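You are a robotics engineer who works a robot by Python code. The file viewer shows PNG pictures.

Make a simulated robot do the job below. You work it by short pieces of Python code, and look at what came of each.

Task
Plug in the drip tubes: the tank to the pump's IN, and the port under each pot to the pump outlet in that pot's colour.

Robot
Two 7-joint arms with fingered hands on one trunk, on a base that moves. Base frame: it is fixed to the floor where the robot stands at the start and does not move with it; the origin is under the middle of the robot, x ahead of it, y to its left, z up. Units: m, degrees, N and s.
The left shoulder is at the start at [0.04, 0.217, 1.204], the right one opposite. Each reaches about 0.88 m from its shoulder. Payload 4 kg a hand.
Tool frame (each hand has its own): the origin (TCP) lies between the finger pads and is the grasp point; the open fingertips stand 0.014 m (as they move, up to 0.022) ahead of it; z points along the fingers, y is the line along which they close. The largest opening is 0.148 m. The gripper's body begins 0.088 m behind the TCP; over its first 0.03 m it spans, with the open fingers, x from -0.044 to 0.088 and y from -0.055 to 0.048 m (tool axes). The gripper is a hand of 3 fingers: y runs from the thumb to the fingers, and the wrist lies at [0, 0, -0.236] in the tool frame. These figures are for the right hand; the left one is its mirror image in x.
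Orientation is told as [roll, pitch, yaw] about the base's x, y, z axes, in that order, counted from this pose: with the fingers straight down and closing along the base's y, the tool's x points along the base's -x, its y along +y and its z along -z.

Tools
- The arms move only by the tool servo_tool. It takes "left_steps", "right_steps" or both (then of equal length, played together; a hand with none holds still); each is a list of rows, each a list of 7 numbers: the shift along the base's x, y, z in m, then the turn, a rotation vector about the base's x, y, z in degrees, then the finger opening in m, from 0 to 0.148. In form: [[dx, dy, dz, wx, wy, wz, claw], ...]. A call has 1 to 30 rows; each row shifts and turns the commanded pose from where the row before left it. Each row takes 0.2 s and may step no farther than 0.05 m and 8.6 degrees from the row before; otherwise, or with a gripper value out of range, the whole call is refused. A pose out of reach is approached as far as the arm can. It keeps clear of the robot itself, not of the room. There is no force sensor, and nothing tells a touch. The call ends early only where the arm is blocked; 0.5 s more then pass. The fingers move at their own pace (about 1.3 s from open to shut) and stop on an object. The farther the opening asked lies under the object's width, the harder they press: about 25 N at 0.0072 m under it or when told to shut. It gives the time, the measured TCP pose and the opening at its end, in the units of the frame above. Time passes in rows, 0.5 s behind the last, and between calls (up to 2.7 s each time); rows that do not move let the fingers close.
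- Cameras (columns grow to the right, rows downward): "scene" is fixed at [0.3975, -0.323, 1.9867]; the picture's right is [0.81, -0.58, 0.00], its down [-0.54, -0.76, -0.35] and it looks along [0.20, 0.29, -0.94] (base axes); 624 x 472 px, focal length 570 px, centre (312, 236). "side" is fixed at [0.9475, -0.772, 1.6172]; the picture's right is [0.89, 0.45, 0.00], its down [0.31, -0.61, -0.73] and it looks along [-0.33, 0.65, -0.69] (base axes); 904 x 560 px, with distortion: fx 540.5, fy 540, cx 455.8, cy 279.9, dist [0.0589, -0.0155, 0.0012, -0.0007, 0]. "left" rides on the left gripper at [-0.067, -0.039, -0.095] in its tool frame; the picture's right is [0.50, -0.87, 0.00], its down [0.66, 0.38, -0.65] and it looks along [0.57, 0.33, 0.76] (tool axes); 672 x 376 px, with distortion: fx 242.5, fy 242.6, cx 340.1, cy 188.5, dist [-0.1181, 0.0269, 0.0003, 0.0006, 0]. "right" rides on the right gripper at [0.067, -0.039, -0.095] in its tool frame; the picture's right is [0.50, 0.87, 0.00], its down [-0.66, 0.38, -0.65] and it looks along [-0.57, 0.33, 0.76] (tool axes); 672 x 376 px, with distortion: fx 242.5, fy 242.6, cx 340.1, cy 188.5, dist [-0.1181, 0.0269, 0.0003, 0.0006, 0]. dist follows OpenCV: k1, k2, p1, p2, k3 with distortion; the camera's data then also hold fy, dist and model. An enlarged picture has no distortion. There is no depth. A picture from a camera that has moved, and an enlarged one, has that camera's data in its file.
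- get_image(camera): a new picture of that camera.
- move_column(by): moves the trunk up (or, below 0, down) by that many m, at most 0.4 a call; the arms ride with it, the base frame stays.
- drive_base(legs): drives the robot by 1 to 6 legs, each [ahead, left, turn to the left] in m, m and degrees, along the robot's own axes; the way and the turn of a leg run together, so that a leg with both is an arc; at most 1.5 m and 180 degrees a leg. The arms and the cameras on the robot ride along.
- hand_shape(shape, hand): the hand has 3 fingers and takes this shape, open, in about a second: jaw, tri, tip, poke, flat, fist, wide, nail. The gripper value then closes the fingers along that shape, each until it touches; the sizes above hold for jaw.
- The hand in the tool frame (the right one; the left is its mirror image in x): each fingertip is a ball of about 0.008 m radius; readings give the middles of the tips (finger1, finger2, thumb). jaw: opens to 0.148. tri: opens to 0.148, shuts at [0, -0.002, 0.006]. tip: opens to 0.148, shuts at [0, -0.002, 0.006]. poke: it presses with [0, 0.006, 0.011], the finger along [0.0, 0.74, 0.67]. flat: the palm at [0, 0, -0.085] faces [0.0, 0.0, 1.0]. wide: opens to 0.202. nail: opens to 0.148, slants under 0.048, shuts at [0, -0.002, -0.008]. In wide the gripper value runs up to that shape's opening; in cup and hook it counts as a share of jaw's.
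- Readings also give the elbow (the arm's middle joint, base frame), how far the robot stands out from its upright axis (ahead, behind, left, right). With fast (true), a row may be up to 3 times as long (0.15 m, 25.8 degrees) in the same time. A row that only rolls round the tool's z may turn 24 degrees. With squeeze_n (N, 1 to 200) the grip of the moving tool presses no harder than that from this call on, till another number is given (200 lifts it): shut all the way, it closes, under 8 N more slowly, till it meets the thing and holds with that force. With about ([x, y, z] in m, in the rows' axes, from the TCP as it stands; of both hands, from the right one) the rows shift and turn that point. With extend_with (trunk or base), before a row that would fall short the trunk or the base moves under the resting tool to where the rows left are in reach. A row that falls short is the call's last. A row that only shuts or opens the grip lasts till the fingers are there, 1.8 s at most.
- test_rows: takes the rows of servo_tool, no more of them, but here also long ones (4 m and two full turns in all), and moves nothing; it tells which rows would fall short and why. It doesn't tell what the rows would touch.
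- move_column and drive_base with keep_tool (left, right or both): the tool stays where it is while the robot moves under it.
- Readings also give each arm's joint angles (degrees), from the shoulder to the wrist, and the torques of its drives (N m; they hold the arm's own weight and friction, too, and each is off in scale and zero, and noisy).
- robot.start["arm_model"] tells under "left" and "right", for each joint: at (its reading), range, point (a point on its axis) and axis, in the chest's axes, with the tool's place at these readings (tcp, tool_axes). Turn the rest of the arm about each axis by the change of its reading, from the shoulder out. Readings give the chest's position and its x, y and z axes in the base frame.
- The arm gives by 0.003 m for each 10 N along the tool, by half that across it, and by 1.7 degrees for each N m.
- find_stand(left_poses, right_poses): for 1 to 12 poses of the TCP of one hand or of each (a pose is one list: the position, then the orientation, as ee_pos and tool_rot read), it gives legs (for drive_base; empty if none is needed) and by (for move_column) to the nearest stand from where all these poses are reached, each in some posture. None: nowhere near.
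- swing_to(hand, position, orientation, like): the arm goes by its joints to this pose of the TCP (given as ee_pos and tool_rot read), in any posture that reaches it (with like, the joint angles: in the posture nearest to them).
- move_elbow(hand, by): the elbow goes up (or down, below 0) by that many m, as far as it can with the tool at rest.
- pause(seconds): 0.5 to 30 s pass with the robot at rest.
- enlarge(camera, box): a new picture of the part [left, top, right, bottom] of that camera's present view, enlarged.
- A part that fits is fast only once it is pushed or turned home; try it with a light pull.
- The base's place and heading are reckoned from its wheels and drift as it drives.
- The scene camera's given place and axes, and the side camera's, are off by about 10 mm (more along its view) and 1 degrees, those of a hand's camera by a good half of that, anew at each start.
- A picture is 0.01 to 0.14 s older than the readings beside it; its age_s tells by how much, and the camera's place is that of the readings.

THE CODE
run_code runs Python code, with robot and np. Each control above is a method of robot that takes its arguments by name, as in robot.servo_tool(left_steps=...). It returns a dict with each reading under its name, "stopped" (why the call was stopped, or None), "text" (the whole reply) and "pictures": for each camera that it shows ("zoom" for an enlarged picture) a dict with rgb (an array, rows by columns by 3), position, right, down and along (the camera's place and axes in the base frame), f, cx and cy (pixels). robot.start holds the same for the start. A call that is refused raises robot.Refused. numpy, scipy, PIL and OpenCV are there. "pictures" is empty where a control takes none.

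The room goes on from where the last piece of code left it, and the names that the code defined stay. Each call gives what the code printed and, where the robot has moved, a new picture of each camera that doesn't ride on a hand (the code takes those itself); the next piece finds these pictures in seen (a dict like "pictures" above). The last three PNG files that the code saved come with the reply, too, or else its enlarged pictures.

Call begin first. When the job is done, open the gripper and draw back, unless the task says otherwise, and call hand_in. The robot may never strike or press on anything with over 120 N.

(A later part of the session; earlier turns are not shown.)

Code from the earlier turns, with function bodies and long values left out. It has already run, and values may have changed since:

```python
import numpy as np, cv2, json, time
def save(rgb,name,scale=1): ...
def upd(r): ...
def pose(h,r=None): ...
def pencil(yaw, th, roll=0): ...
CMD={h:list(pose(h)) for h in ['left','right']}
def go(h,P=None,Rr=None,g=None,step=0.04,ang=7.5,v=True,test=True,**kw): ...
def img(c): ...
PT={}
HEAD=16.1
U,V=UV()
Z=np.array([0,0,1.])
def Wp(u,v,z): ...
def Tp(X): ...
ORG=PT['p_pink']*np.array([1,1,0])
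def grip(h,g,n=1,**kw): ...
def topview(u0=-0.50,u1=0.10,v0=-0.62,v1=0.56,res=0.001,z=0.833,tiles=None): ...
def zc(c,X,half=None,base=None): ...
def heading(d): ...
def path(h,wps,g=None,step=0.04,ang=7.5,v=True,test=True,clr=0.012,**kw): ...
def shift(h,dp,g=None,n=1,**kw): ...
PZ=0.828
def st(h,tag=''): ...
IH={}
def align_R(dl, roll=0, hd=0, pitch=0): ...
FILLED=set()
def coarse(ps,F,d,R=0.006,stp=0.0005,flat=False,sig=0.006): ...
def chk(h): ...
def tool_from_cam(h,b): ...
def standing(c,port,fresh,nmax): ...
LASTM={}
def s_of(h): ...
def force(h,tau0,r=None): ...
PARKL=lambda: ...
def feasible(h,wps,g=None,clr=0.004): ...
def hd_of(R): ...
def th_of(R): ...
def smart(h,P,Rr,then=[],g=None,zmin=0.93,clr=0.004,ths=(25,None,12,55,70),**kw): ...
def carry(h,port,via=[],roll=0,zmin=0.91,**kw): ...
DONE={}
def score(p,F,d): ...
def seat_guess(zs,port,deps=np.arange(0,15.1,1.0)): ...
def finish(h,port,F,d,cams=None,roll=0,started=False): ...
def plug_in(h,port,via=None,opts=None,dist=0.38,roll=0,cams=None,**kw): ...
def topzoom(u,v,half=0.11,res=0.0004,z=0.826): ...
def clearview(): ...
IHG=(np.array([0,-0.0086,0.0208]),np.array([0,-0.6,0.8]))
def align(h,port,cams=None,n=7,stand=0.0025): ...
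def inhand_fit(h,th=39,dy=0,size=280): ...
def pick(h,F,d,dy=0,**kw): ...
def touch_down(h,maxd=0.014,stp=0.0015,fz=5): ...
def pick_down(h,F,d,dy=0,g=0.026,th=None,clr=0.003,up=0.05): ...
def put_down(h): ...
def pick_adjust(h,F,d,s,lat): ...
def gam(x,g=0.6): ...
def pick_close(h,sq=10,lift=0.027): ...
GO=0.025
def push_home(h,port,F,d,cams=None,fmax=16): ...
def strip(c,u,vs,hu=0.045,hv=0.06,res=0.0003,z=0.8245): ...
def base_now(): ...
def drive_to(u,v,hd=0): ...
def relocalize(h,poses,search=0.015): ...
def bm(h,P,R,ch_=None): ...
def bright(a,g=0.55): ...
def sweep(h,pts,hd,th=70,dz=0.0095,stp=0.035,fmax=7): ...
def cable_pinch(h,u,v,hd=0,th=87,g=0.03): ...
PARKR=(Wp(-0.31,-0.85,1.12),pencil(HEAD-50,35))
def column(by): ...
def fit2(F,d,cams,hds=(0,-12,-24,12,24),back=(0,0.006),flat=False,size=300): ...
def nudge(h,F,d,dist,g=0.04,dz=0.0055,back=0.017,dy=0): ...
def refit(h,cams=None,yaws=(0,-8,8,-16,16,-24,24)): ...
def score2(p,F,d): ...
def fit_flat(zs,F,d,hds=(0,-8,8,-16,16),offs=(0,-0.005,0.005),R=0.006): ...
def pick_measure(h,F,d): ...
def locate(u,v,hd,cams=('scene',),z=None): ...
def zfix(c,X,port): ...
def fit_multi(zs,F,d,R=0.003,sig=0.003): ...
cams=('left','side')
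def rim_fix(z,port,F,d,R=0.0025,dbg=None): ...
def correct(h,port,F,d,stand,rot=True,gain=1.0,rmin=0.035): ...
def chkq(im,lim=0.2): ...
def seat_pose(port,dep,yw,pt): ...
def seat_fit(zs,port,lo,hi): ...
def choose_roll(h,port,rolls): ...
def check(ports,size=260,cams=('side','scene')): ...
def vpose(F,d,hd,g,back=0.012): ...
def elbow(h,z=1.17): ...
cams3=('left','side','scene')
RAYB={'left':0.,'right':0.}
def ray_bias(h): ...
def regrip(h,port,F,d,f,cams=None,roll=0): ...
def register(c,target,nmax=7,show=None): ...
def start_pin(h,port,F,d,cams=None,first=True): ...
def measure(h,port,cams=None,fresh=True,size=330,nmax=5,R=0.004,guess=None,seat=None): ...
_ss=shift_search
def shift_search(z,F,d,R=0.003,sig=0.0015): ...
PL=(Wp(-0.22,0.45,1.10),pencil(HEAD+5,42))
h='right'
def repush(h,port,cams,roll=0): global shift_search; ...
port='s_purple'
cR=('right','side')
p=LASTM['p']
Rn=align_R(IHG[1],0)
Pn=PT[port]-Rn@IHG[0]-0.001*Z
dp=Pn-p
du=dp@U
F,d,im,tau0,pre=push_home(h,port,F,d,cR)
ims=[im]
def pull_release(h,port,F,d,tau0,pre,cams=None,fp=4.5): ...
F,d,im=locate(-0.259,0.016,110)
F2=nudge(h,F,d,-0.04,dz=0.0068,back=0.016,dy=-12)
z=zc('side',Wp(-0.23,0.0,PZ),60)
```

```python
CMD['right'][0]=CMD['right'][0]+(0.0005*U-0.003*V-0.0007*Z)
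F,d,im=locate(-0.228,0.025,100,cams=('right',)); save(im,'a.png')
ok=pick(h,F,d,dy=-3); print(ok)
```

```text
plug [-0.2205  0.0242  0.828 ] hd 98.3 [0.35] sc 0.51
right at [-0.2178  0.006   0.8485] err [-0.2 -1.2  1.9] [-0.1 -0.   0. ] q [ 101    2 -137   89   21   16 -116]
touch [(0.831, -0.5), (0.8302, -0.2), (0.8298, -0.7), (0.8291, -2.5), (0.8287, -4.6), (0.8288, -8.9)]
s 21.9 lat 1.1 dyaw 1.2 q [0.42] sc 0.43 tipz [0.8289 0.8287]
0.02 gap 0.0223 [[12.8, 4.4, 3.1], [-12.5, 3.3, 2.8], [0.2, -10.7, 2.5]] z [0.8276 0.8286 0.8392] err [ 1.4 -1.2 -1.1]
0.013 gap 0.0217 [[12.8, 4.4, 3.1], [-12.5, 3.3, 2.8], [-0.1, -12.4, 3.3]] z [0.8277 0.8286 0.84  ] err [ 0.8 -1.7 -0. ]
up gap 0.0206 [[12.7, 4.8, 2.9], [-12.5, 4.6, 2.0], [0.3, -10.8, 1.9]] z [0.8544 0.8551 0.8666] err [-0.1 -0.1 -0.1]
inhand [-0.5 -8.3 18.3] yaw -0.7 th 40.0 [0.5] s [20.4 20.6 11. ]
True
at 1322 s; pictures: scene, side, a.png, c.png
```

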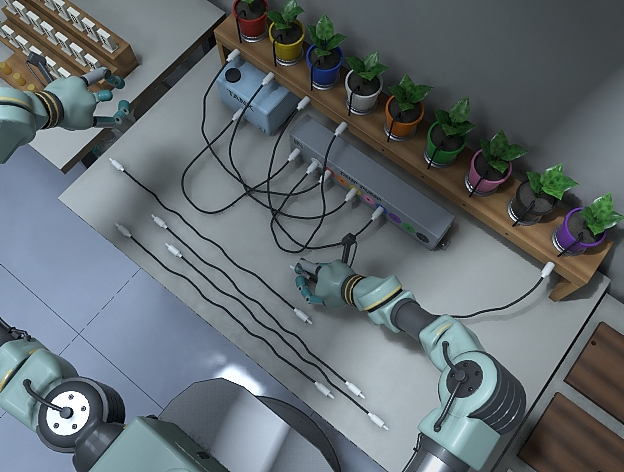

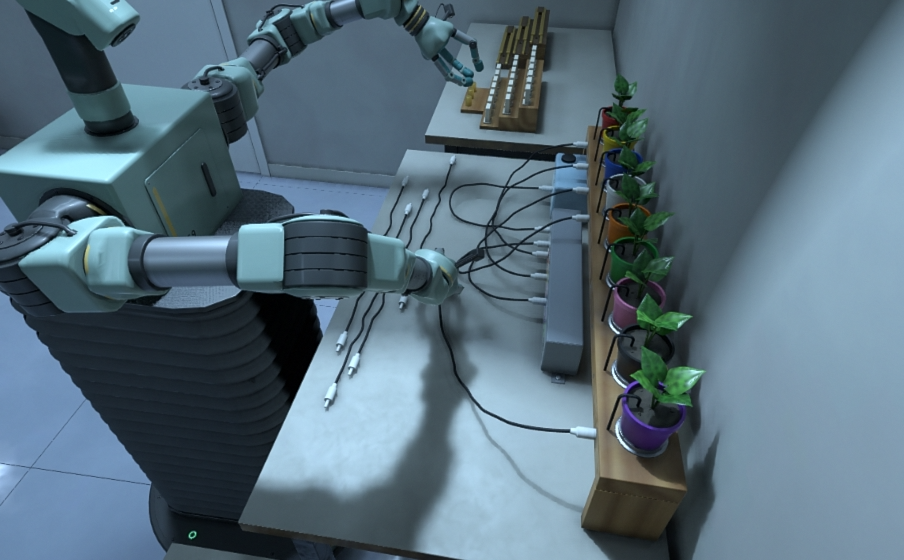

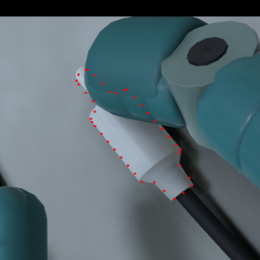

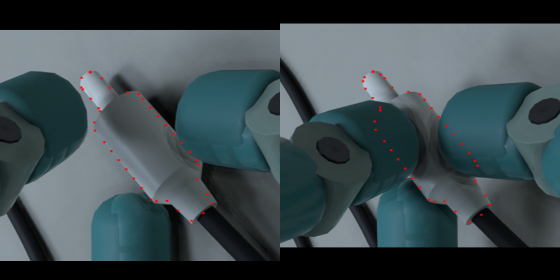

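```python
port='p_purple'; ROLL=10
wps=[(Wp(-0.20,-0.04,0.89),pencil(HEAD+72,40)),(Wp(-0.13,-0.08,0.90),pencil(HEAD+30,40,5))]
path(h,wps,step=0.018,ang=5); st(h); inhand_fit(h,39,0)
carry(h,port,via=[],roll=ROLL,ths=(None,),zmin=0.88)
F,d,im=align(h,port,cR); save(im,'a.png')
```

```text
right at [-0.1295 -0.0816  0.8995] err [ 0.9 -1.4 -0.5] [-0.2 -0.2  0.1] q [  92   16 -112  111   46  -65  -66]
 gap 0.0201 [[12.7, 4.8, 2.9], [-12.5, 4.6, 2.0], [0.2, -10.2, 1.8]] z [0.8929 0.8957 0.9061] err [ 0.9 -1.4 -0.5]
inhand [ 0.1 -8.3 17.3] yaw -1.1 th 38.7 [0.48] s [19.7 19.8 10.9]
right at [-0.038  -0.0725  0.8649] err [ 0.2 -0.1 -2. ] [-0.6  0.1  0.4] q [  85    2 -110   84   54  -81  -46]
 gap 0.02 [[13.1, 5.1, 3.3], [-13.0, 5.1, 2.6], [0.2, -10.2, 1.8]] z [0.8568 0.8615 0.8715] err [ 0.2 -0.1 -2. ]
>> tip [-5.1 -0.5 -3.9] yaw -0.8 pitch 1.0 [0.36 0.32] IH [-1.1 -7.3 20. ] [-0.   -0.64  0.77] 
>> tip [-2.7  0.3 -0.5] yaw 0.2 pitch -0.6 [0.42 0.38] IH [-0.7 -7.4 19.2] [-0.02 -0.62  0.78]
at 1330 s; pictures: scene, side, a.png
```

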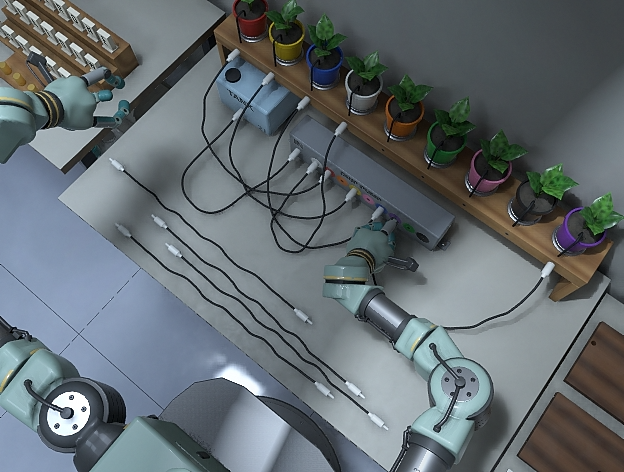

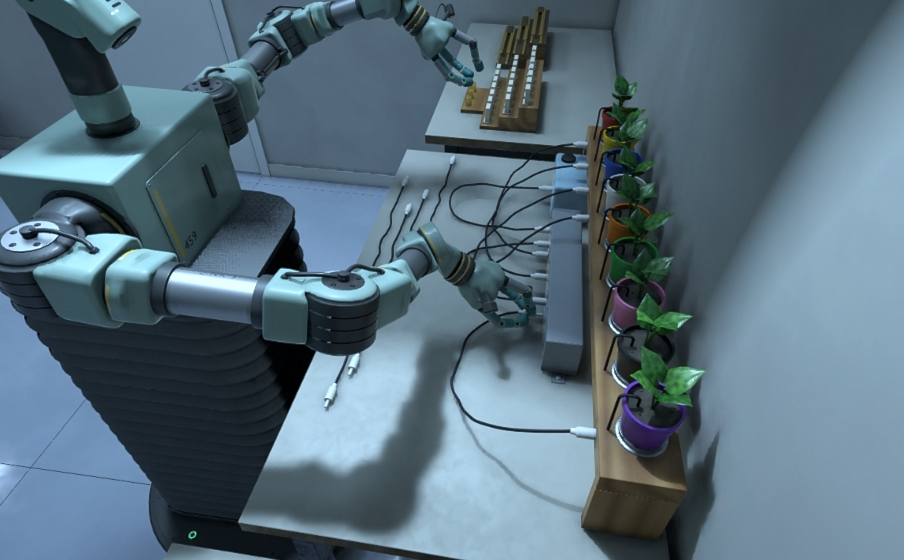

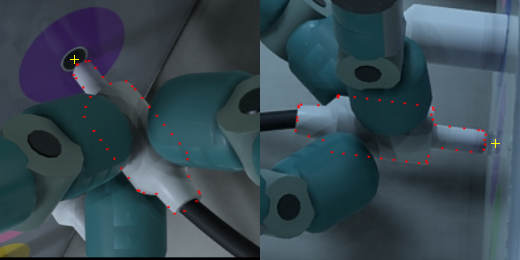

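```python
finish(h,port,F,d,cR,roll=ROLL)
```

```text
>> seat depth 3.2 yaw -0.8 pitch 0.0 [0.4  0.53] camshift [-1.  -1.  -1.6] IH [-0.5 -7.1 19.4] [-0.   -0.63  0.78]
force [0.5 0.3 0.4]
force [ 5.1  0.8 -0.1]
>> seat depth 7.4 yaw 0.8 pitch -2.3 [0.31 0.51] camshift [ 1.2 -1.5 -0.6] IH [ 0.6 -6.9 16.7] [-0.02 -0.59  0.8 ]
ray bias -1.7 (ex 1.1 en -1.1)
>> seat depth 7.8 yaw 0.8 pitch 0.0 [0.31 0.52] camshift [ 0.  -1.4 -1.3] IH [-0.2 -6.4 18.1] [-0.03 -0.62  0.78]
regrip gap 0.0108 [[12.1, 6.4, 6.5], [-11.4, 6.5, 5.4], [0.4, -8.4, 3.3]] z [0.8561 0.861  0.8718] err [ 0.7 -0.9 -1.6]
>> seat depth 8.2 yaw -0.8 pitch 3.0 [0.31 0.52] camshift [ 0.4 -1.2 -0.9] IH [ 0.4 -9.  20.8] [ 0.   -0.64  0.77]
s [20.8 21.8 13.8]
>> seat depth 7.7 yaw 0.0 pitch 3.0 [0.58 0.6 ] camshift [ 0.2 -1.2 -1.1] IH [ 0.5 -9.1 20.3] [-0.01 -0.64  0.77]
regrip gap 0.0196 [[13.6, 6.0, 3.7], [-12.6, 6.6, 3.9], [0.0, -11.5, 3.4]] z [0.8566 0.8606 0.873 ] err [ 1.  -1.2 -0.8]
>> seat depth 8.1 yaw -0.8 pitch 0.0 [0.36 0.52] camshift [-0.3 -0.3 -0.6] IH [  1.4 -10.2  17.3] [ 0.01 -0.6   0.8 ]
s [20.4 20.9 10.4]
force [14.2  3.2 -1.1]
>> seat depth 10.6 yaw 0.7 pitch -0.7 [0.3  0.43] camshift [ 0.1 -1.1 -1. ] IH [ 1.8 -8.5 16. ] [-0.   -0.59  0.81]
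s [18.4 18.3 10.2]
force [13.8  5.3 -3.6]
>> seat depth 14.7 yaw -0.7 pitch 2.0 [0.27 0.34] camshift [ 0.1 -1.1 -1. ] IH [ 2.2 -8.1 15.1] [ 0.01 -0.63  0.78]
s [17.7 19.   8.7]
pull force [-5.6 -0.3 -1.6]
>> seat depth 14.7 yaw -0.8 pitch 2.0 [0.28 0.41] camshift [-0.1 -0.4 -0.5] IH [ 2.  -9.8 16.9] [ 0.01 -0.62  0.78]
>> seat depth 14.3 yaw 1.5 pitch -1.4 [0.4 0.6] camshift [-0.4 -0.8 -0.8] IH [ 3.8 12.4 67.6] [-0.02 -0.57  0.82]
at 1350 s; pictures: scene, side, b.png
```

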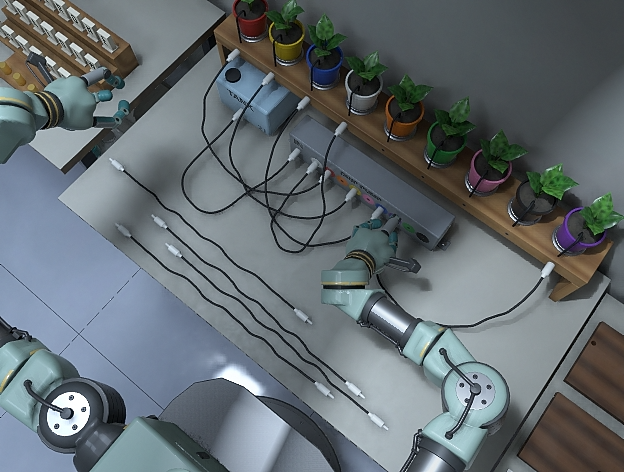

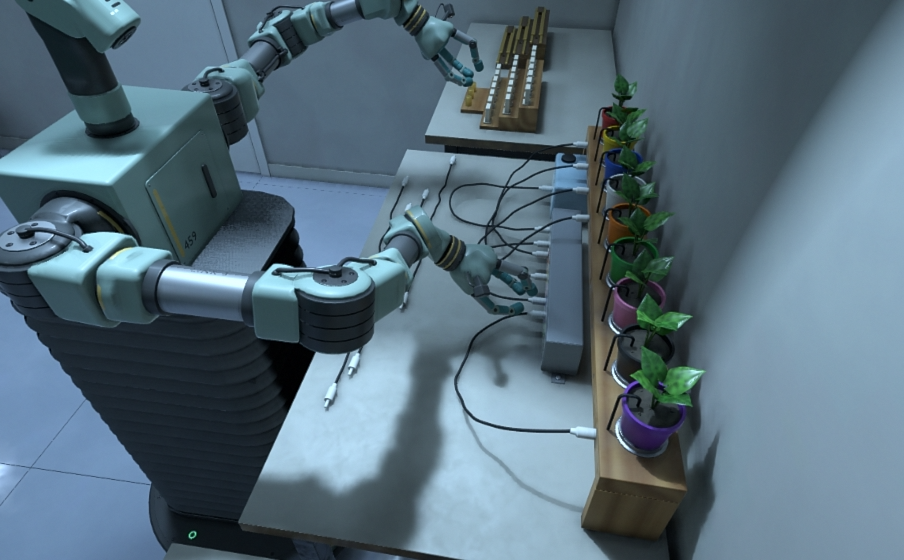

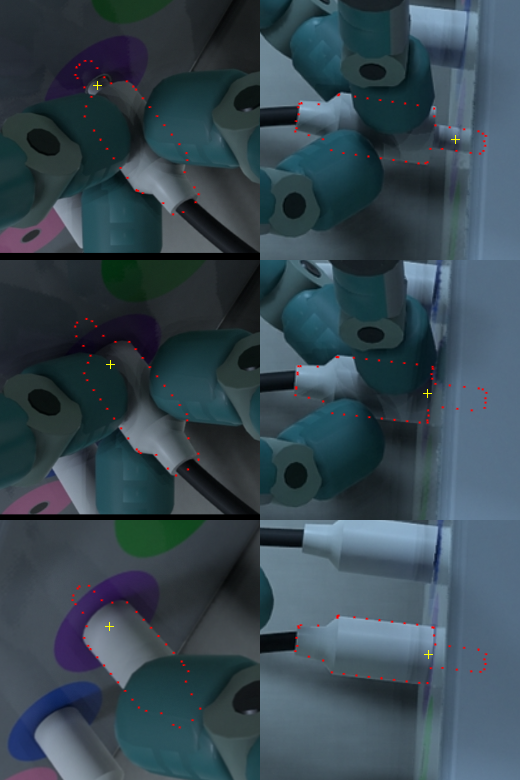

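```python
def parkR():
    p,R=CMD['right']
    path('right',[(p-0.03*U+0.06*Z,R),(Wp(-0.17,-0.40,1.06),pencil(HEAD-5,42)),(Wp(-0.22,-0.68,1.10),pencil(HEAD-30,38)),PARKR],g=0.026,clr=0.005)
parkR()
save(check(['p_purple','p_blue']),'a.png')
h='left'
F,d,im=locate(-0.288,-0.058,-90)
smart(h,Wp(-0.24,-0.06,0.98),pencil(HEAD-60,42),g=0.026,clr=0.01,ths=(None,25,55)); elbow(h,1.21)
ok=pick(h,F,d,dy=0); print(ok)
```

```text
right at [-0.3105 -0.8514  1.1179] err [-0.1 -1.5 -2.1] [-0.2  0.4  0.1] q [ 129  103 -100  115   81 -108  -94]
p_purple [14.5 -0.7  2. ] fit [14.32  0.15 -0.26] [0.51 0.42]
p_blue [14.  -0.7  0. ] fit [14.05 -0.22  0.17] [0.58 0.45]
plug [-0.2864 -0.0568  0.828 ] hd -91.6 [0.71] sc 0.94
left at [-0.2422 -0.0608  0.9787] err [-1.9 -1.4 -1.3] [ 0.  -0.1  0.3] q [  80   57  -81  134   85  -56 -143]
elbow [0.2698, 0.2418, 1.206] [107.3, 54.8, -115.8, 134.2, 72.3, -35.1, -137.0]
left at [-0.2855 -0.0386  0.8468] err [-0.4 -0.4  0.2] [-0.2 -0.1  0.3] q [ 104   47 -142  116  -24   20 -102]
touch [(0.8323, 1.3), (0.8314, 2.0), (0.8298, 2.4), (0.8291, 0.3), (0.8288, -2.7), (0.8289, -4.4), (0.8285, -10.1)]
s 19.3 lat 3.3 dyaw -0.9 q [0.44] sc 0.51 tipz [0.8288 0.8283]
s 16.9 lat 0.9 dyaw -0.3 q [0.43] sc 0.63 tipz [0.8297 0.8291]
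0.02 gap 0.0202 [[-13.4, 5.4, 4.9], [14.2, 5.8, 4.7], [0.4, -18.8, 4.9]] z [0.8295 0.8292 0.8474] err [-1.3 -2.4  4.2]
0.013 gap 0.0185 [[-13.4, 2.9, 2.9], [12.8, 2.9, 4.0], [0.0, -11.7, 2.4]] z [0.83   0.8291 0.8411] err [-0.8 -0.6  2.5]
up gap 0.0171 [[-13.0, 4.2, 3.9], [12.8, 4.2, 4.2], [-0.1, -11.3, 3.2]] z [0.8542 0.854  0.8662] err [-0.4 -2.8  1.4]
inhand [-1.3 -6.8 14.1] yaw 0.6 th 40.6 [0.48] s [15.1 14.6  5.4]
True
at 1376 s; pictures: scene, side, a.png, c.png
```

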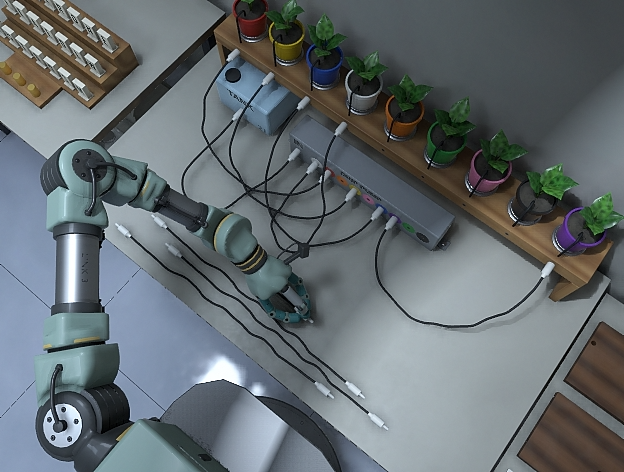

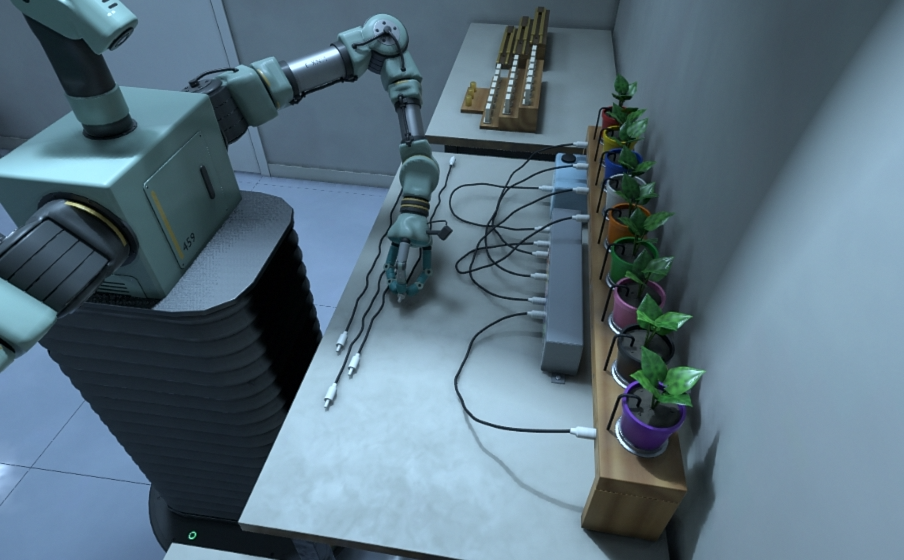

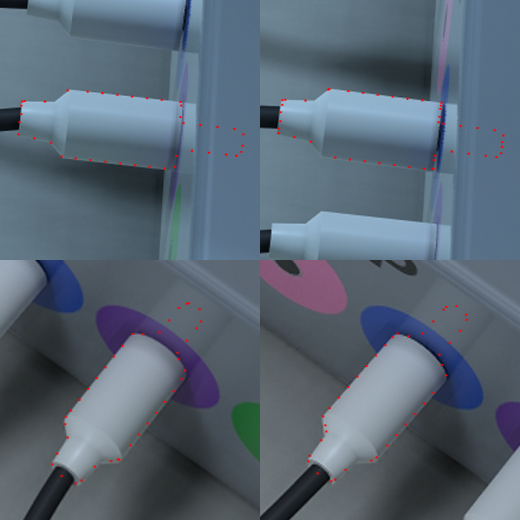

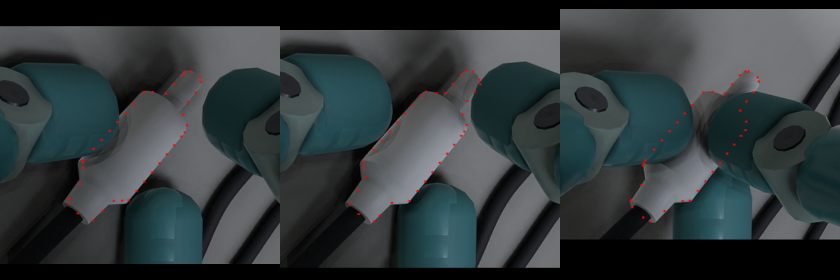

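```python
path(h,[(Wp(-0.27,-0.2,0.875),pencil(HEAD-84,42)),(Wp(-0.26,-0.465,0.875),pencil(HEAD-78,42))],step=0.016,ang=4); st(h)
port='s_black'; IH0=IH[h]
path(h,[(Wp(-0.22,-0.42,0.97),pencil(HEAD-62,38,-5)),(Wp(-0.08,-0.31,1.01),pencil(HEAD-25,38,-20))],step=0.02,ang=5,clr=0.01); st(h)
ROLL=choose_roll(h,port,(-25,-35,-45,-55))
carry(h,port,via=[],roll=ROLL,ths=(None,))
F,d,im=measure(h,port,cams3,R=0.004,size=330); save(im,'a.png')
```

```text
left at [-0.2629 -0.4677  0.8752] err [-2.  -3.4  0.2] [-0.4 -0.1  0.3] q [ 106  -21 -132   88   12  -14  -62]
 gap 0.0168 [[-12.4, 4.8, 4.3], [11.9, 4.4, 4.1], [0.4, -10.7, 3.9]] z [0.8687 0.8692 0.8806] err [-2.  -3.4  0.2]
left at [-0.0804 -0.3116  1.0113] err [ 0.1 -1.6  1.3] [-0.2  0.2  0. ] q [ 119   -3 -131   95   44  -31  -38]
 gap 0.0168 [[-12.4, 4.8, 4.3], [11.9, 4.4, 4.1], [0.4, -10.7, 3.9]] z [1.001  1.0098 1.0171] err [ 0.1 -1.6  1.3]
-25 every row is in reach
left at [ 0.0343 -0.2769  0.9616] err [ 0.5 -1.8  0.9] [0.2 0.  0.2] q [ 103   -6 -125   68   65  -44  -50]
 gap 0.0169 [[-12.4, 4.8, 4.3], [11.9, 4.4, 4.1], [0.4, -10.7, 3.9]] z [0.9505 0.9611 0.9668] err [ 0.5 -1.8  0.9]
>> tip [-7.3 -4.9 -1.1] yaw -0.7 pitch -1.4 [0.33 0.42 0.14] IH [-0.6 -5.7 16. ] [ 0.01 -0.63  0.78]  rim [0. 0.] 0.48 1.00
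at 1390 s; pictures: scene, side, a.png
```

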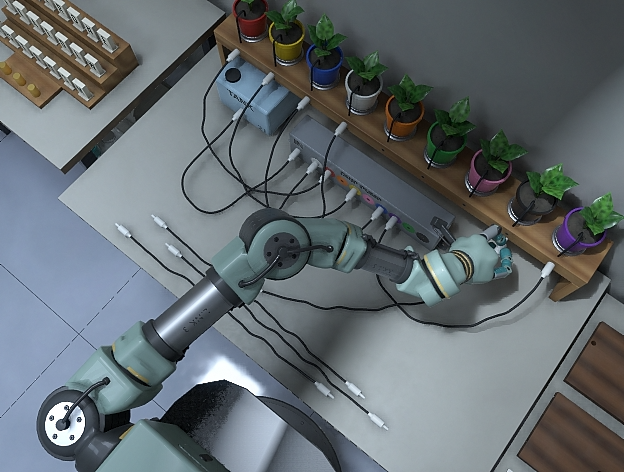

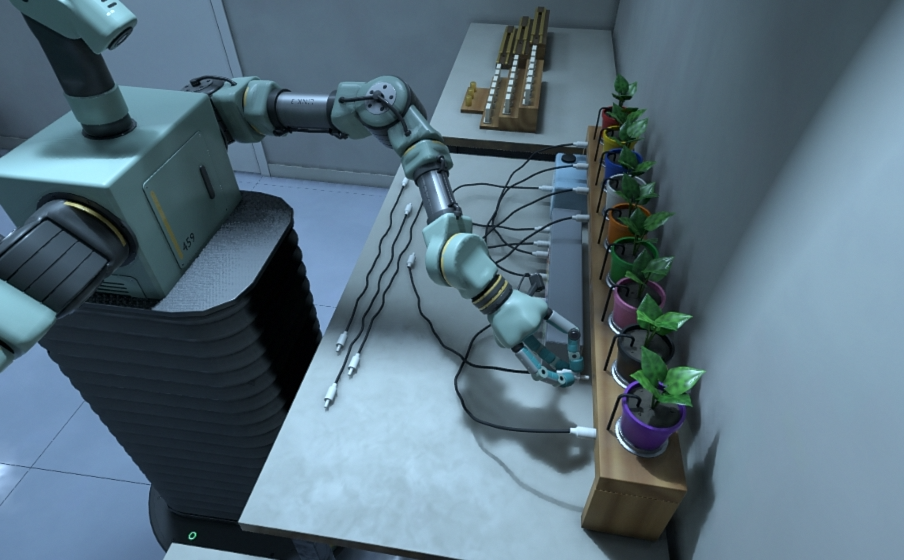

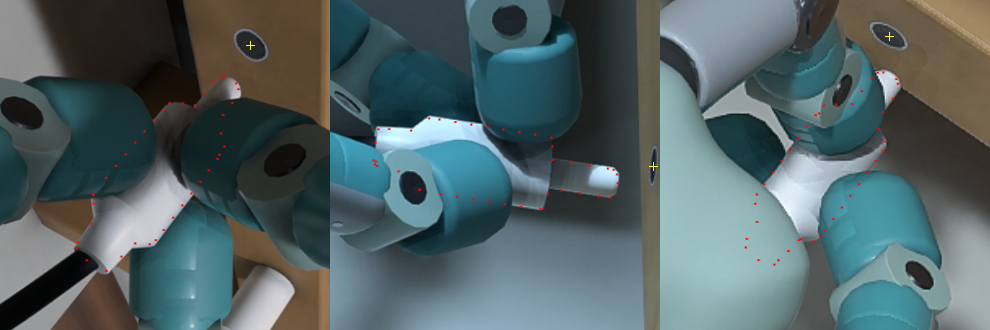

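```python
F,d,im=align(h,port,cams); save(im,'a.png')
finish(h,port,F,d,cams,roll=ROLL)
```

```text
>> tip [-7.3 -4.9 -1.1] yaw -0.6 pitch -1.5 [0.32 0.42] IH [-0.6 -5.7 16. ] [ 0.01 -0.63  0.78]  rim [0. 0.] 0.48 1.00
>> tip [-2.3  0.1 -0.2] yaw -0.5 pitch -1.6 [0.31 0.44] IH [ 0.  -5.6 16.6] [ 0.01 -0.63  0.78]  rim [0.  0.4] 0.36 0.72
>> seat depth 3.5 yaw 1.5 pitch -1.5 [0.21 0.42] camshift [1.  0.  0.9] IH [ 2.1 -4.7 16.5] [-0.03 -0.64  0.77]
force [ 3.1 -1.5 -0.6]
force [ 3.2 -1.2  0.3]
>> seat depth 7.9 yaw 0.0 pitch 0.0 [0.32 0.34] camshift [ 1.2 -0.2  1.5] IH [-0.2 -4.5 16.7] [ 0.01 -0.65  0.76]
ray bias 2.2 (ex 0.4 en 2.2)
>> seat depth 7.8 yaw -1.5 pitch 3.0 [0.36 0.39] camshift [-0.5 -0.5  0.4] IH [ 0.9 -3.9 16. ] [ 0.06 -0.68  0.73]
regrip gap 0.0101 [[-13.1, 7.4, 5.8], [10.6, 5.7, 6.4], [0.4, -11.0, 5.0]] z [0.9469 0.9579 0.9664] err [-0.4 -0.5  0.4]
>> seat depth 7.9 yaw 0.0 pitch 0.7 [0.36 0.47] camshift [-0.6 -1.1  1.3] IH [ 0.  -8.3 22.2] [ 0.   -0.61  0.79]
s [22.5 21.  12. ]
>> seat depth 7.7 yaw 0.0 pitch 3.0 [0.6  0.64] camshift [-0.6 -0.8  0.7] IH [ 0.2 -8.9 21.9] [ 0.02 -0.64  0.77]
regrip gap 0.0118 [[-11.7, 6.2, 6.6], [11.9, 6.3, 6.5], [-0.1, -10.8, 4.9]] z [0.9474 0.9573 0.9656] err [-1.3  0.8  1. ]
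>> seat depth 7.8 yaw 0.0 pitch -3.0 [0.15 0.46] camshift [ 0.8  0.8 -0.6] IH [ 2.8 -9.1 19.5] [-0.02 -0.56  0.83]
s [18.9 19.6 11.2]
>> seat depth 7.6 yaw 0.0 pitch 0.0 [0.57 0.62] camshift [ 0.1 -0.6  1.2] IH [ 0.7 -8.7 20.9] [-0.  -0.6  0.8]
regrip gap 0.0218 [[-12.2, 6.4, 4.2], [13.2, 5.5, 4.2], [0.0, -12.7, 3.3]] z [0.9472 0.9586 0.9668] err [-0.1 -0.8  1. ]
>> seat depth 7.3 yaw -2.2 pitch -1.5 [0.35 0.44] camshift [-0.1 -0.3  0.5] IH [ 1.5 -9.5 19.2] [ 0.02 -0.57  0.82]
s [21.6 20.7 11.3]
force [ 9.9 -0.2 -0.7]
>> seat depth 14.0 yaw -0.7 pitch 0.7 [0.36 0.35] camshift [-0.4 -0.5  0.4] IH [ 0.8 -8.1 16.7] [ 0.01 -0.61  0.79]
s [21.2 19.8  9.3]
pull force [-6.9  4.6  1.3]
>> seat depth 14.2 yaw 0.0 pitch -2.0 [0.22 0.34] camshift [ 0.9 -0.4  1.8] IH [ 1.1 -9.7 19.6] [-0.02 -0.57  0.82]
>> seat depth 14.0 yaw 0.0 pitch 0.0 [0.39 0.76] camshift [-0.5 -1.   0.8] IH [-6.1 13.6 69.3] [-0.01 -0.6   0.8 ]
at 1419 s; pictures: scene, side, a.png, b.png
```

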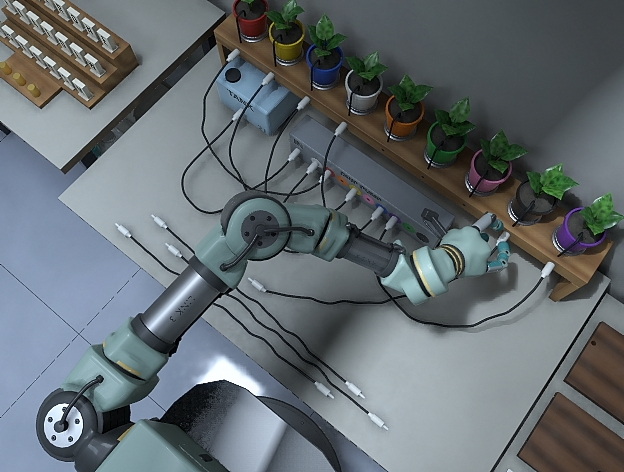

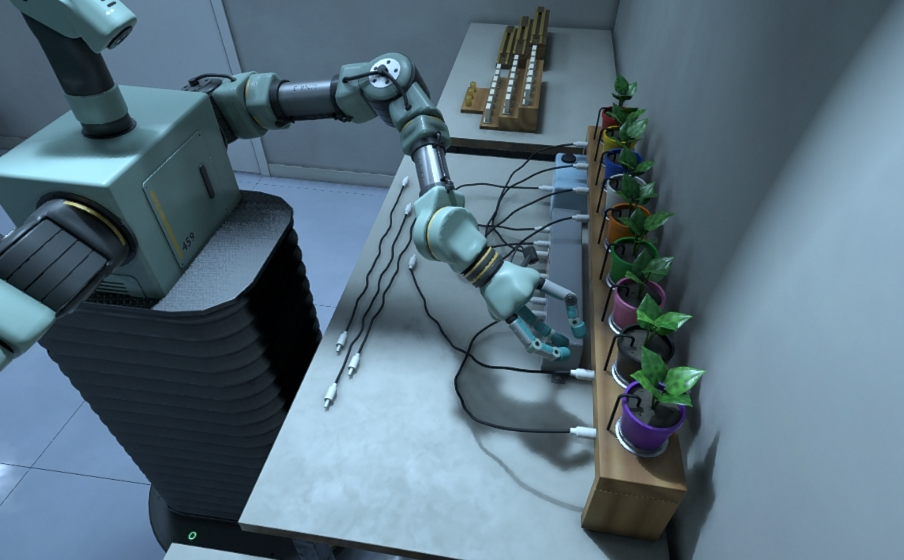

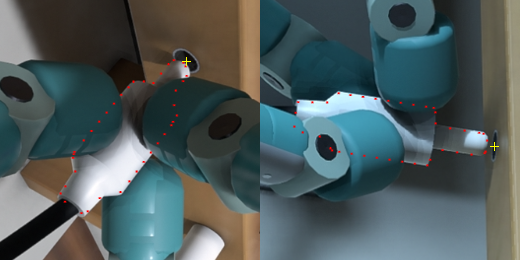

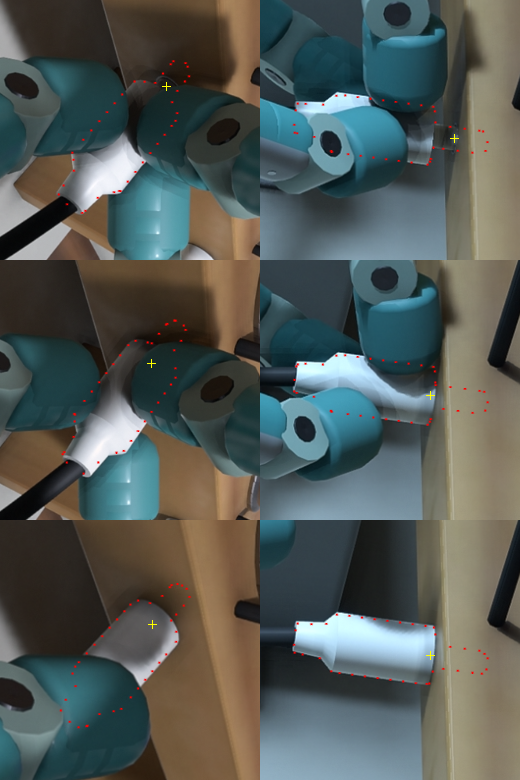

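```python
def parkL():
    p,R=CMD['left']
    path('left',[(p-0.06*U+0.06*Z,R),(Wp(-0.15,max(-0.1,Tp(p)[1]+0.1),1.09),pencil(HEAD-10,40)),PL],g=0.026,clr=0.005)
parkL()
save(check([port]),'a.png')
im=topview(-0.42,0.1,-0.45,0.56,res=0.0009,z=0.825); save(im,'c.png')
```

```text
left at [-0.2207  0.4498  1.1035] err [-0.7 -0.4  3.5] [ 0.  -0.3 -0. ] q [ 143   96 -116  100  105  -82 -147]
s_black [13.8 -0.7  0. ] fit [14.07 -0.1   0.36] [0.66 0.67]
at 1424 s; pictures: scene, side, a.png, c.png
```

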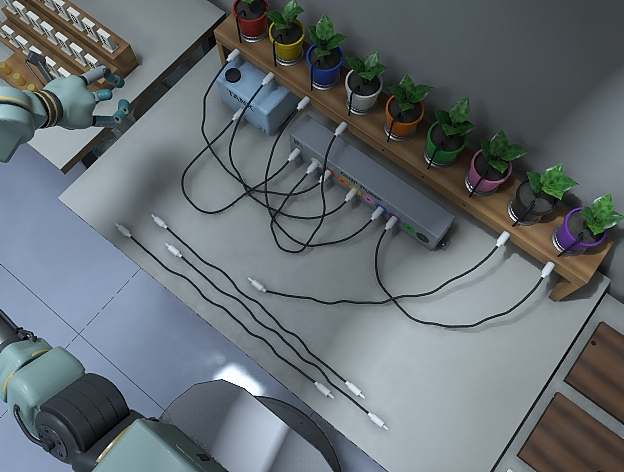

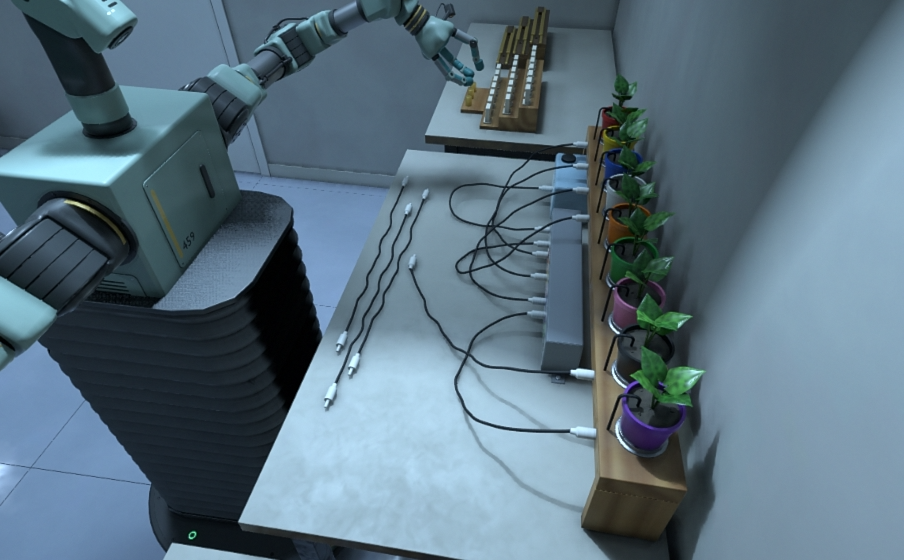

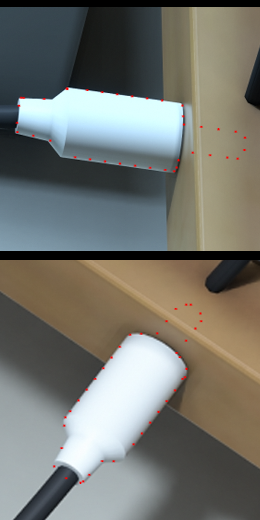

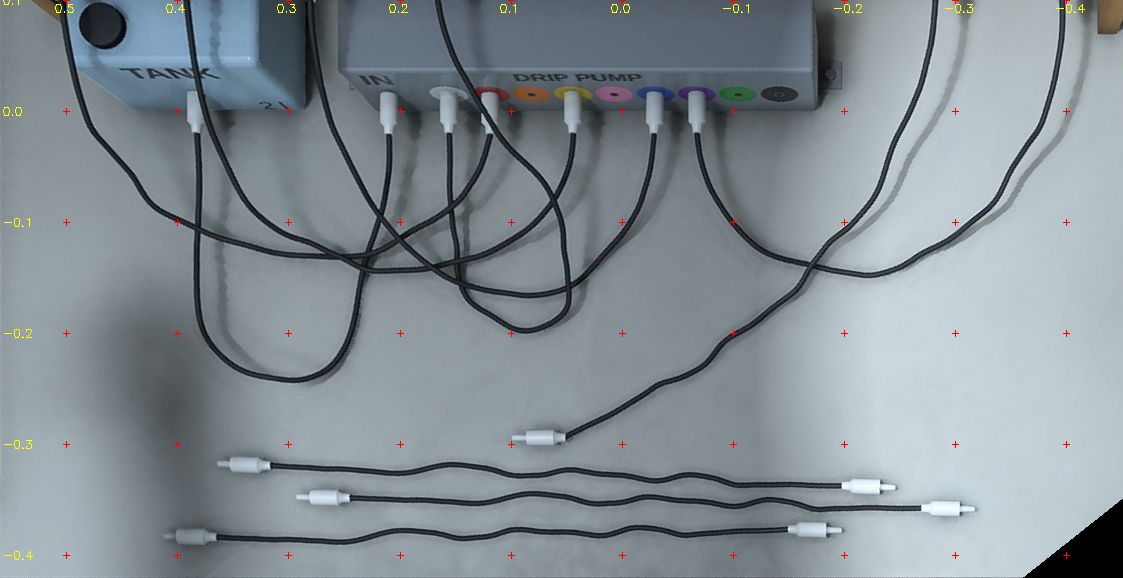

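```python
h='right'
def unparkR(): path('right',[(Wp(-0.22,-0.68,1.10),pencil(HEAD-30,38)),(Wp(-0.15,-0.40,1.07),pencil(HEAD+5,42)),(Wp(-0.20,-0.12,1.0),pencil(HEAD+65,42))],g=0.026,clr=0.02); elbow('right',1.2)
F,d,im=locate(-0.293,0.085,90)
unparkR()
F2=nudge(h,F,d,-0.035,dz=0.0068,back=0.02,dy=-3)
shift(h,0.01*np.cross(Z,d)+0.01*Z)
F,d,im=locate(*Tp(F2)[:2],heading(d)-HEAD,cams=('right',)); save(im,'a.png'); save(img(h)['rgb'],'b.png')
```

```text
plug [-0.2938  0.0839  0.828 ] hd 90.2 [0.46] sc 0.82
right at [-0.1997 -0.1196  0.9981] err [ 0.1  0.5 -1.9] [-0.1 -0.1  0.2] q [  99   34 -100  121   80  -45 -134]
right at [-0.293   0.0676  0.9066] err [ 0.8 -1.1 -3.4] [-0.3  0.   0. ] q [  90    6 -107  107   70  -34 -140]
 gap 0.0389 [[23.8, 14.8, 6.6], [-25.0, 13.8, 5.6], [0.0, -27.6, 5.3]] z [0.8329 0.8344 0.8651] err [ 0.2 -0.6 -1.7]
plug [-0.2606  0.089   0.828 ] hd 105.3 [0.16] sc 0.15
Traceback (most recent call last):
  File "code208", line 7, in <module>
    F,d,im=locate(*Tp(F2)[:2],heading(d)-HEAD,cams=('right',)); save(im,'a.png'); save(img(h)['rgb'],'b.png')
           ~~~~~~^^^^^^^^^^^^^^^^^^^^^^^^^^^^^^^^^^^^^^^^^^^^^
  File "code148", line 12, in locate
    if max(q)<0.3: save(im,'a.png'); raise RuntimeError('plug not found')
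                                     ^^^^^^^^^^^^^^^^^^^^^^^^^^^^^^^^^^^^
RuntimeError: plug not found
at 1438 s; pictures: scene, side, a.png
```

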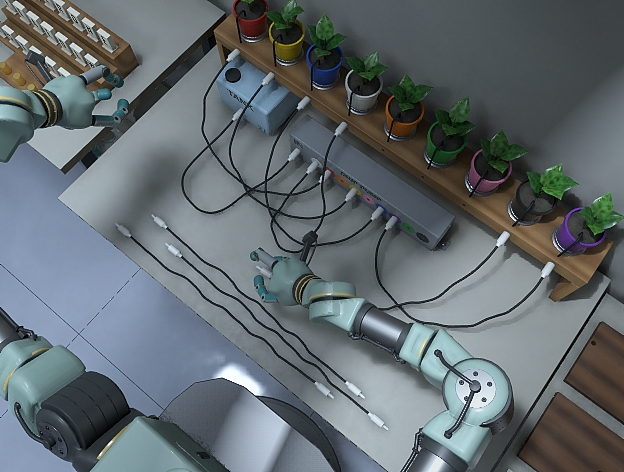

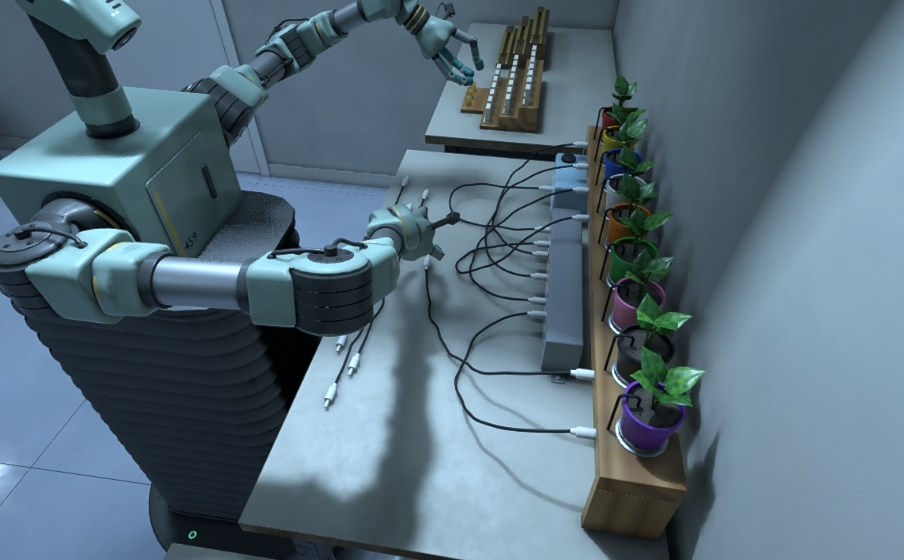

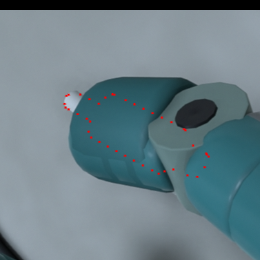

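```python
shift(h,0.012*U-0.025*Z,n=2)
F,d,im=locate(-0.259,0.088,90,cams=('right',)); save(im,'a.png')
ok=pick(h,F,d,dy=0); print(ok)
```

```text
plug [-0.2617  0.0882  0.828 ] hd 96.8 [0.45] sc 0.52
right at [-0.2615  0.0705  0.844 ] err [-1.7 -1.5 -2.6] [-0.3 -0.1 -0.2] q [ 103  -10 -140   89   53   14 -138]
touch [(0.8302, -0.8), (0.8293, -1.0), (0.8278, -2.9), (0.8287, -5.8)]
s 20.1 lat 0.3 dyaw -1.5 q [0.3] sc 0.36 tipz [0.8284 0.8291]
0.02 gap 0.0221 [[13.5, 4.3, 3.5], [-13.0, 4.8, 3.1], [0.3, -11.0, 2.4]] z [0.8297 0.8296 0.8417] err [-0.1 -0.3 -1.8]
0.013 gap 0.0212 [[12.7, 3.8, 3.8], [-12.7, 4.2, 2.3], [0.3, -11.0, 2.4]] z [0.8295 0.8301 0.8413] err [-0.7 -1.4 -1.2]
up gap 0.0204 [[12.7, 6.6, 4.1], [-13.2, 4.9, 3.2], [0.3, -11.0, 2.4]] z [0.8544 0.8564 0.8686] err [-0.6 -1.4 -0.9]
inhand [-0.2 -7.2 15. ] yaw -0.3 th 44.2 [0.47] s [17.5 16.8  6.4]
True
at 1450 s; pictures: scene, side, a.png, c.png
```

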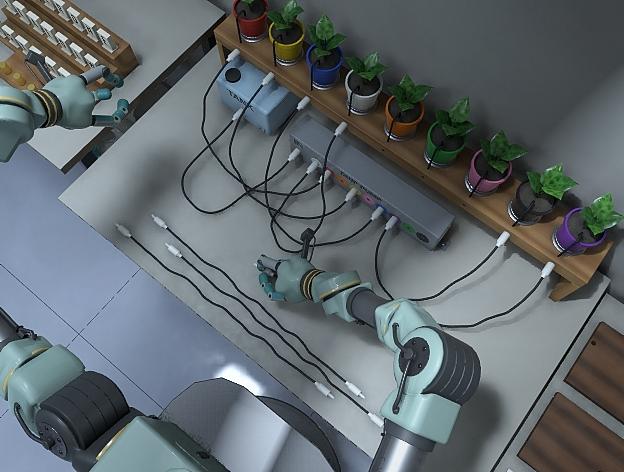

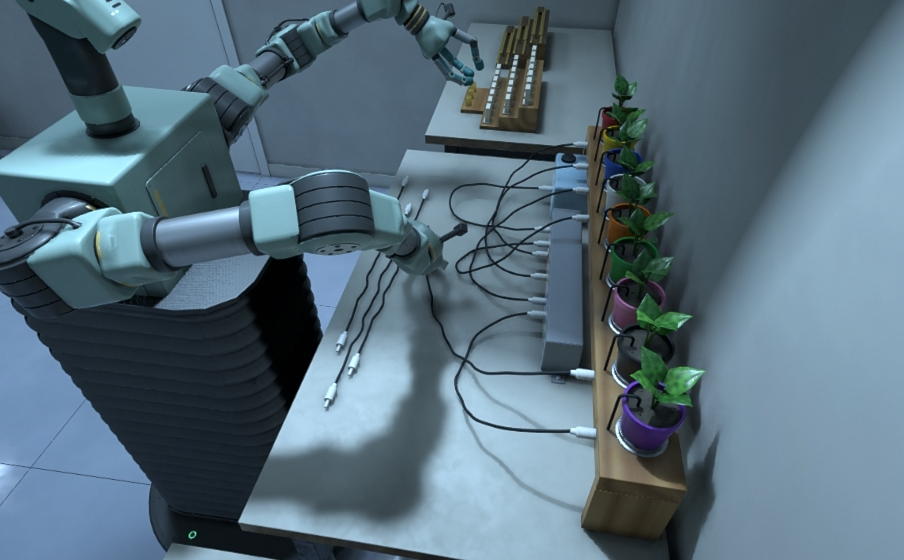

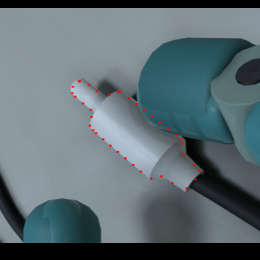

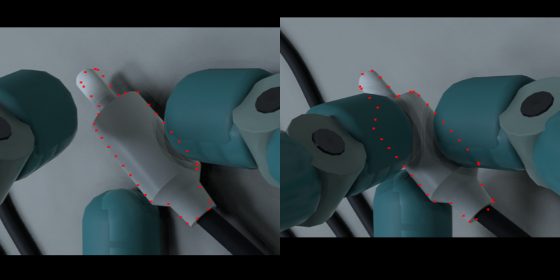

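```python
port='p_black'; ROLL=0
wps=[(Wp(-0.21,-0.02,0.93),pencil(HEAD+70,42)),(Wp(-0.10,-0.125,0.93),pencil(HEAD+20,42))]
path(h,wps,step=0.018,ang=5); st(h); inhand_fit(h,41,0)
carry(h,port,via=[],roll=ROLL,ths=(None,),zmin=0.88)
F,d,im=align(h,port,cR); save(im,'a.png')
```

```text
right at [-0.1013 -0.1252  0.9265] err [-1.2 -0.6 -3.5] [-0.3  0.4 -0. ] q [  97   17 -112  110   59  -75  -64]
 gap 0.0209 [[13.0, 4.9, 4.7], [-13.3, 5.8, 3.2], [0.3, -11.0, 2.4]] z [0.9197 0.9201 0.933 ] err [-1.2 -0.6 -3.5]
inhand [-0.8 -7.5 16.2] yaw 0.2 th 43.7 [0.35] s [16.8 18.6  7.5]
right at [-0.0378 -0.1461  0.8659] err [ 0.9 -0.7 -2.1] [-0.3  0.1  0.1] q [  90    9 -113   90   63  -81  -55]
 gap 0.0209 [[11.6, 6.3, 3.4], [-12.9, 5.8, 3.7], [0.6, -10.5, 2.3]] z [0.8591 0.8591 0.8719] err [ 0.9 -0.7 -2.1]
>> tip [-9.4 -3.4 -2.4] yaw -0.8 pitch 0.1 [0.38 0.3 ] IH [-0.1 -6.8 15.8] [ 0.02 -0.7   0.72] 
>> tip [-1.2  0.6  1.1] yaw -1.2 pitch 1.9 [0.35 0.34] IH [-0.9 -7.4 17.6] [ 0.03 -0.72  0.7 ] 
>> tip [-2.  -0.  -0.2] yaw -0.4 pitch -1.1 [0.39 0.39] IH [-0.2 -7.6 15.8] [ 0.03 -0.7   0.72]
at 1459 s; pictures: scene, side, a.png
```

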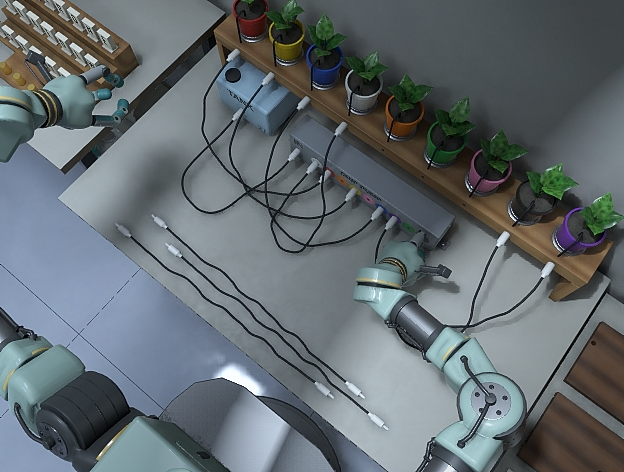

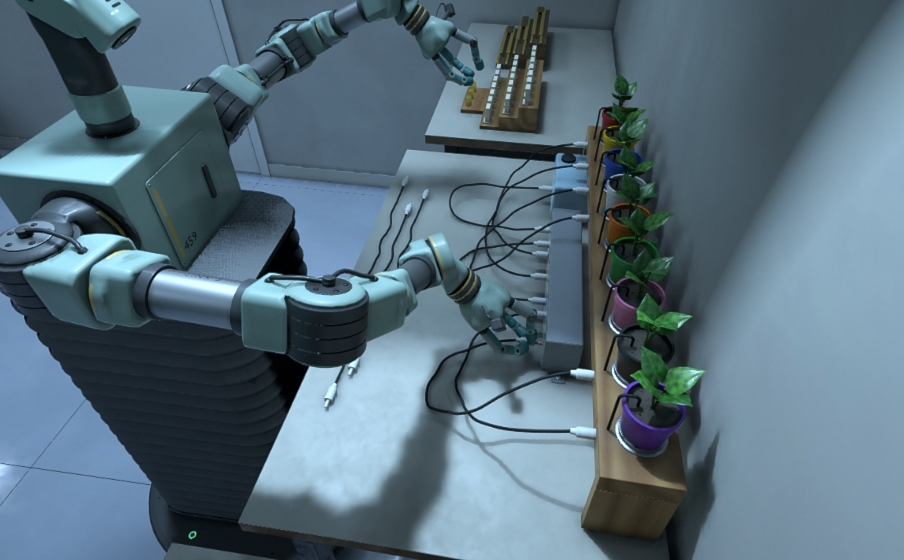

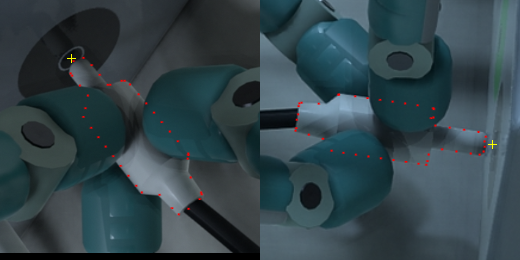

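```python
finish(h,port,F,d,cR,roll=ROLL)
p,R=CMD[h]; go(h,p+0.06*Z-0.01*U,R,clr=0.0); parkR()
save(check([port]),'a.png')
im=topview(-0.42,0.1,-0.45,0.56,res=0.0009,z=0.825); save(im,'c.png')
```

```text
>> seat depth 3.6 yaw 0.0 pitch 0.0 [0.36 0.45] camshift [ 0.  -0.3 -0.2] IH [-0.5 -7.  16.1] [ 0.02 -0.71  0.7 ]
force [1.1 0.6 0.2]
force [ 4.3  0.6 -0.4]
>> seat depth 6.7 yaw 0.8 pitch 0.0 [0.32 0.36] camshift [-1.4 -1.3 -1.4] IH [-0.1 -6.7 15.2] [ 0.01 -0.71  0.7 ]
force [ 7.5  1.2 -0.5]
>> seat depth 9.0 yaw 0.0 pitch -1.5 [0.31 0.33] camshift [ 1.  -0.6  0. ] IH [ 0.1 -5.7 15.4] [ 0.02 -0.69  0.72]
ray bias -0.3 (ex -0.3 en -0.5)
>> seat depth 8.7 yaw 0.0 pitch 2.3 [0.34 0.32] camshift [-0.4 -0.5 -0.5] IH [-0.6 -7.  15.9] [ 0.02 -0.74  0.67]
regrip gap 0.02 [[12.6, 5.0, 3.7], [-13.2, 5.3, 3.0], [0.2, -11.4, 2.1]] z [0.8603 0.8604 0.8743] err [ 1.7 -0.1 -2.2]
>> seat depth 8.6 yaw 0.0 pitch 0.0 [0.35 0.37] camshift [ 1.4 -0.2  0.8] IH [-0.2 -8.6 18.6] [-0.  -0.6  0.8]
s [20.1 20.7 11.5]
force [12.7  2.6 -1.7]
>> seat depth 14.7 yaw 0.0 pitch 0.0 [0.31 0.34] camshift [-0.4  0.3 -0. ] IH [ 0.8 -6.9 16.4] [-0.   -0.61  0.79]
s [19.1 19.3 10.8]
pull force [-6.5 -1.3  0. ]
>> seat depth 14.8 yaw 0.0 pitch 0.0 [0.29 0.33] camshift [0.4 0.  0.3] IH [-0.9 -8.3 19.8] [-0.01 -0.6   0.8 ]
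>> seat depth 14.5 yaw 0.0 pitch 0.0 [0.42 0.52] camshift [-0.  0.  0.] IH [-1.  13.2 73.5] [-0.  -0.6  0.8]
right at [-0.0595 -0.1443  0.9772] err [ 1.2 -2.2 -2.5] [-0.3  0.2  0.1] q [ 100   11 -109  102   70  -94  -47]
right at [-0.3106 -0.8515  1.1187] err [-0.1 -1.6 -1.3] [-0.   0.1  0.1] q [ 129  103 -100  115   82 -108  -94]
p_black [14.4  0.   1.3] fit [14.13  0.13  0.08] [0.5 0.4]
at 1482 s; pictures: scene, side, b.png, a.png, c.png
```

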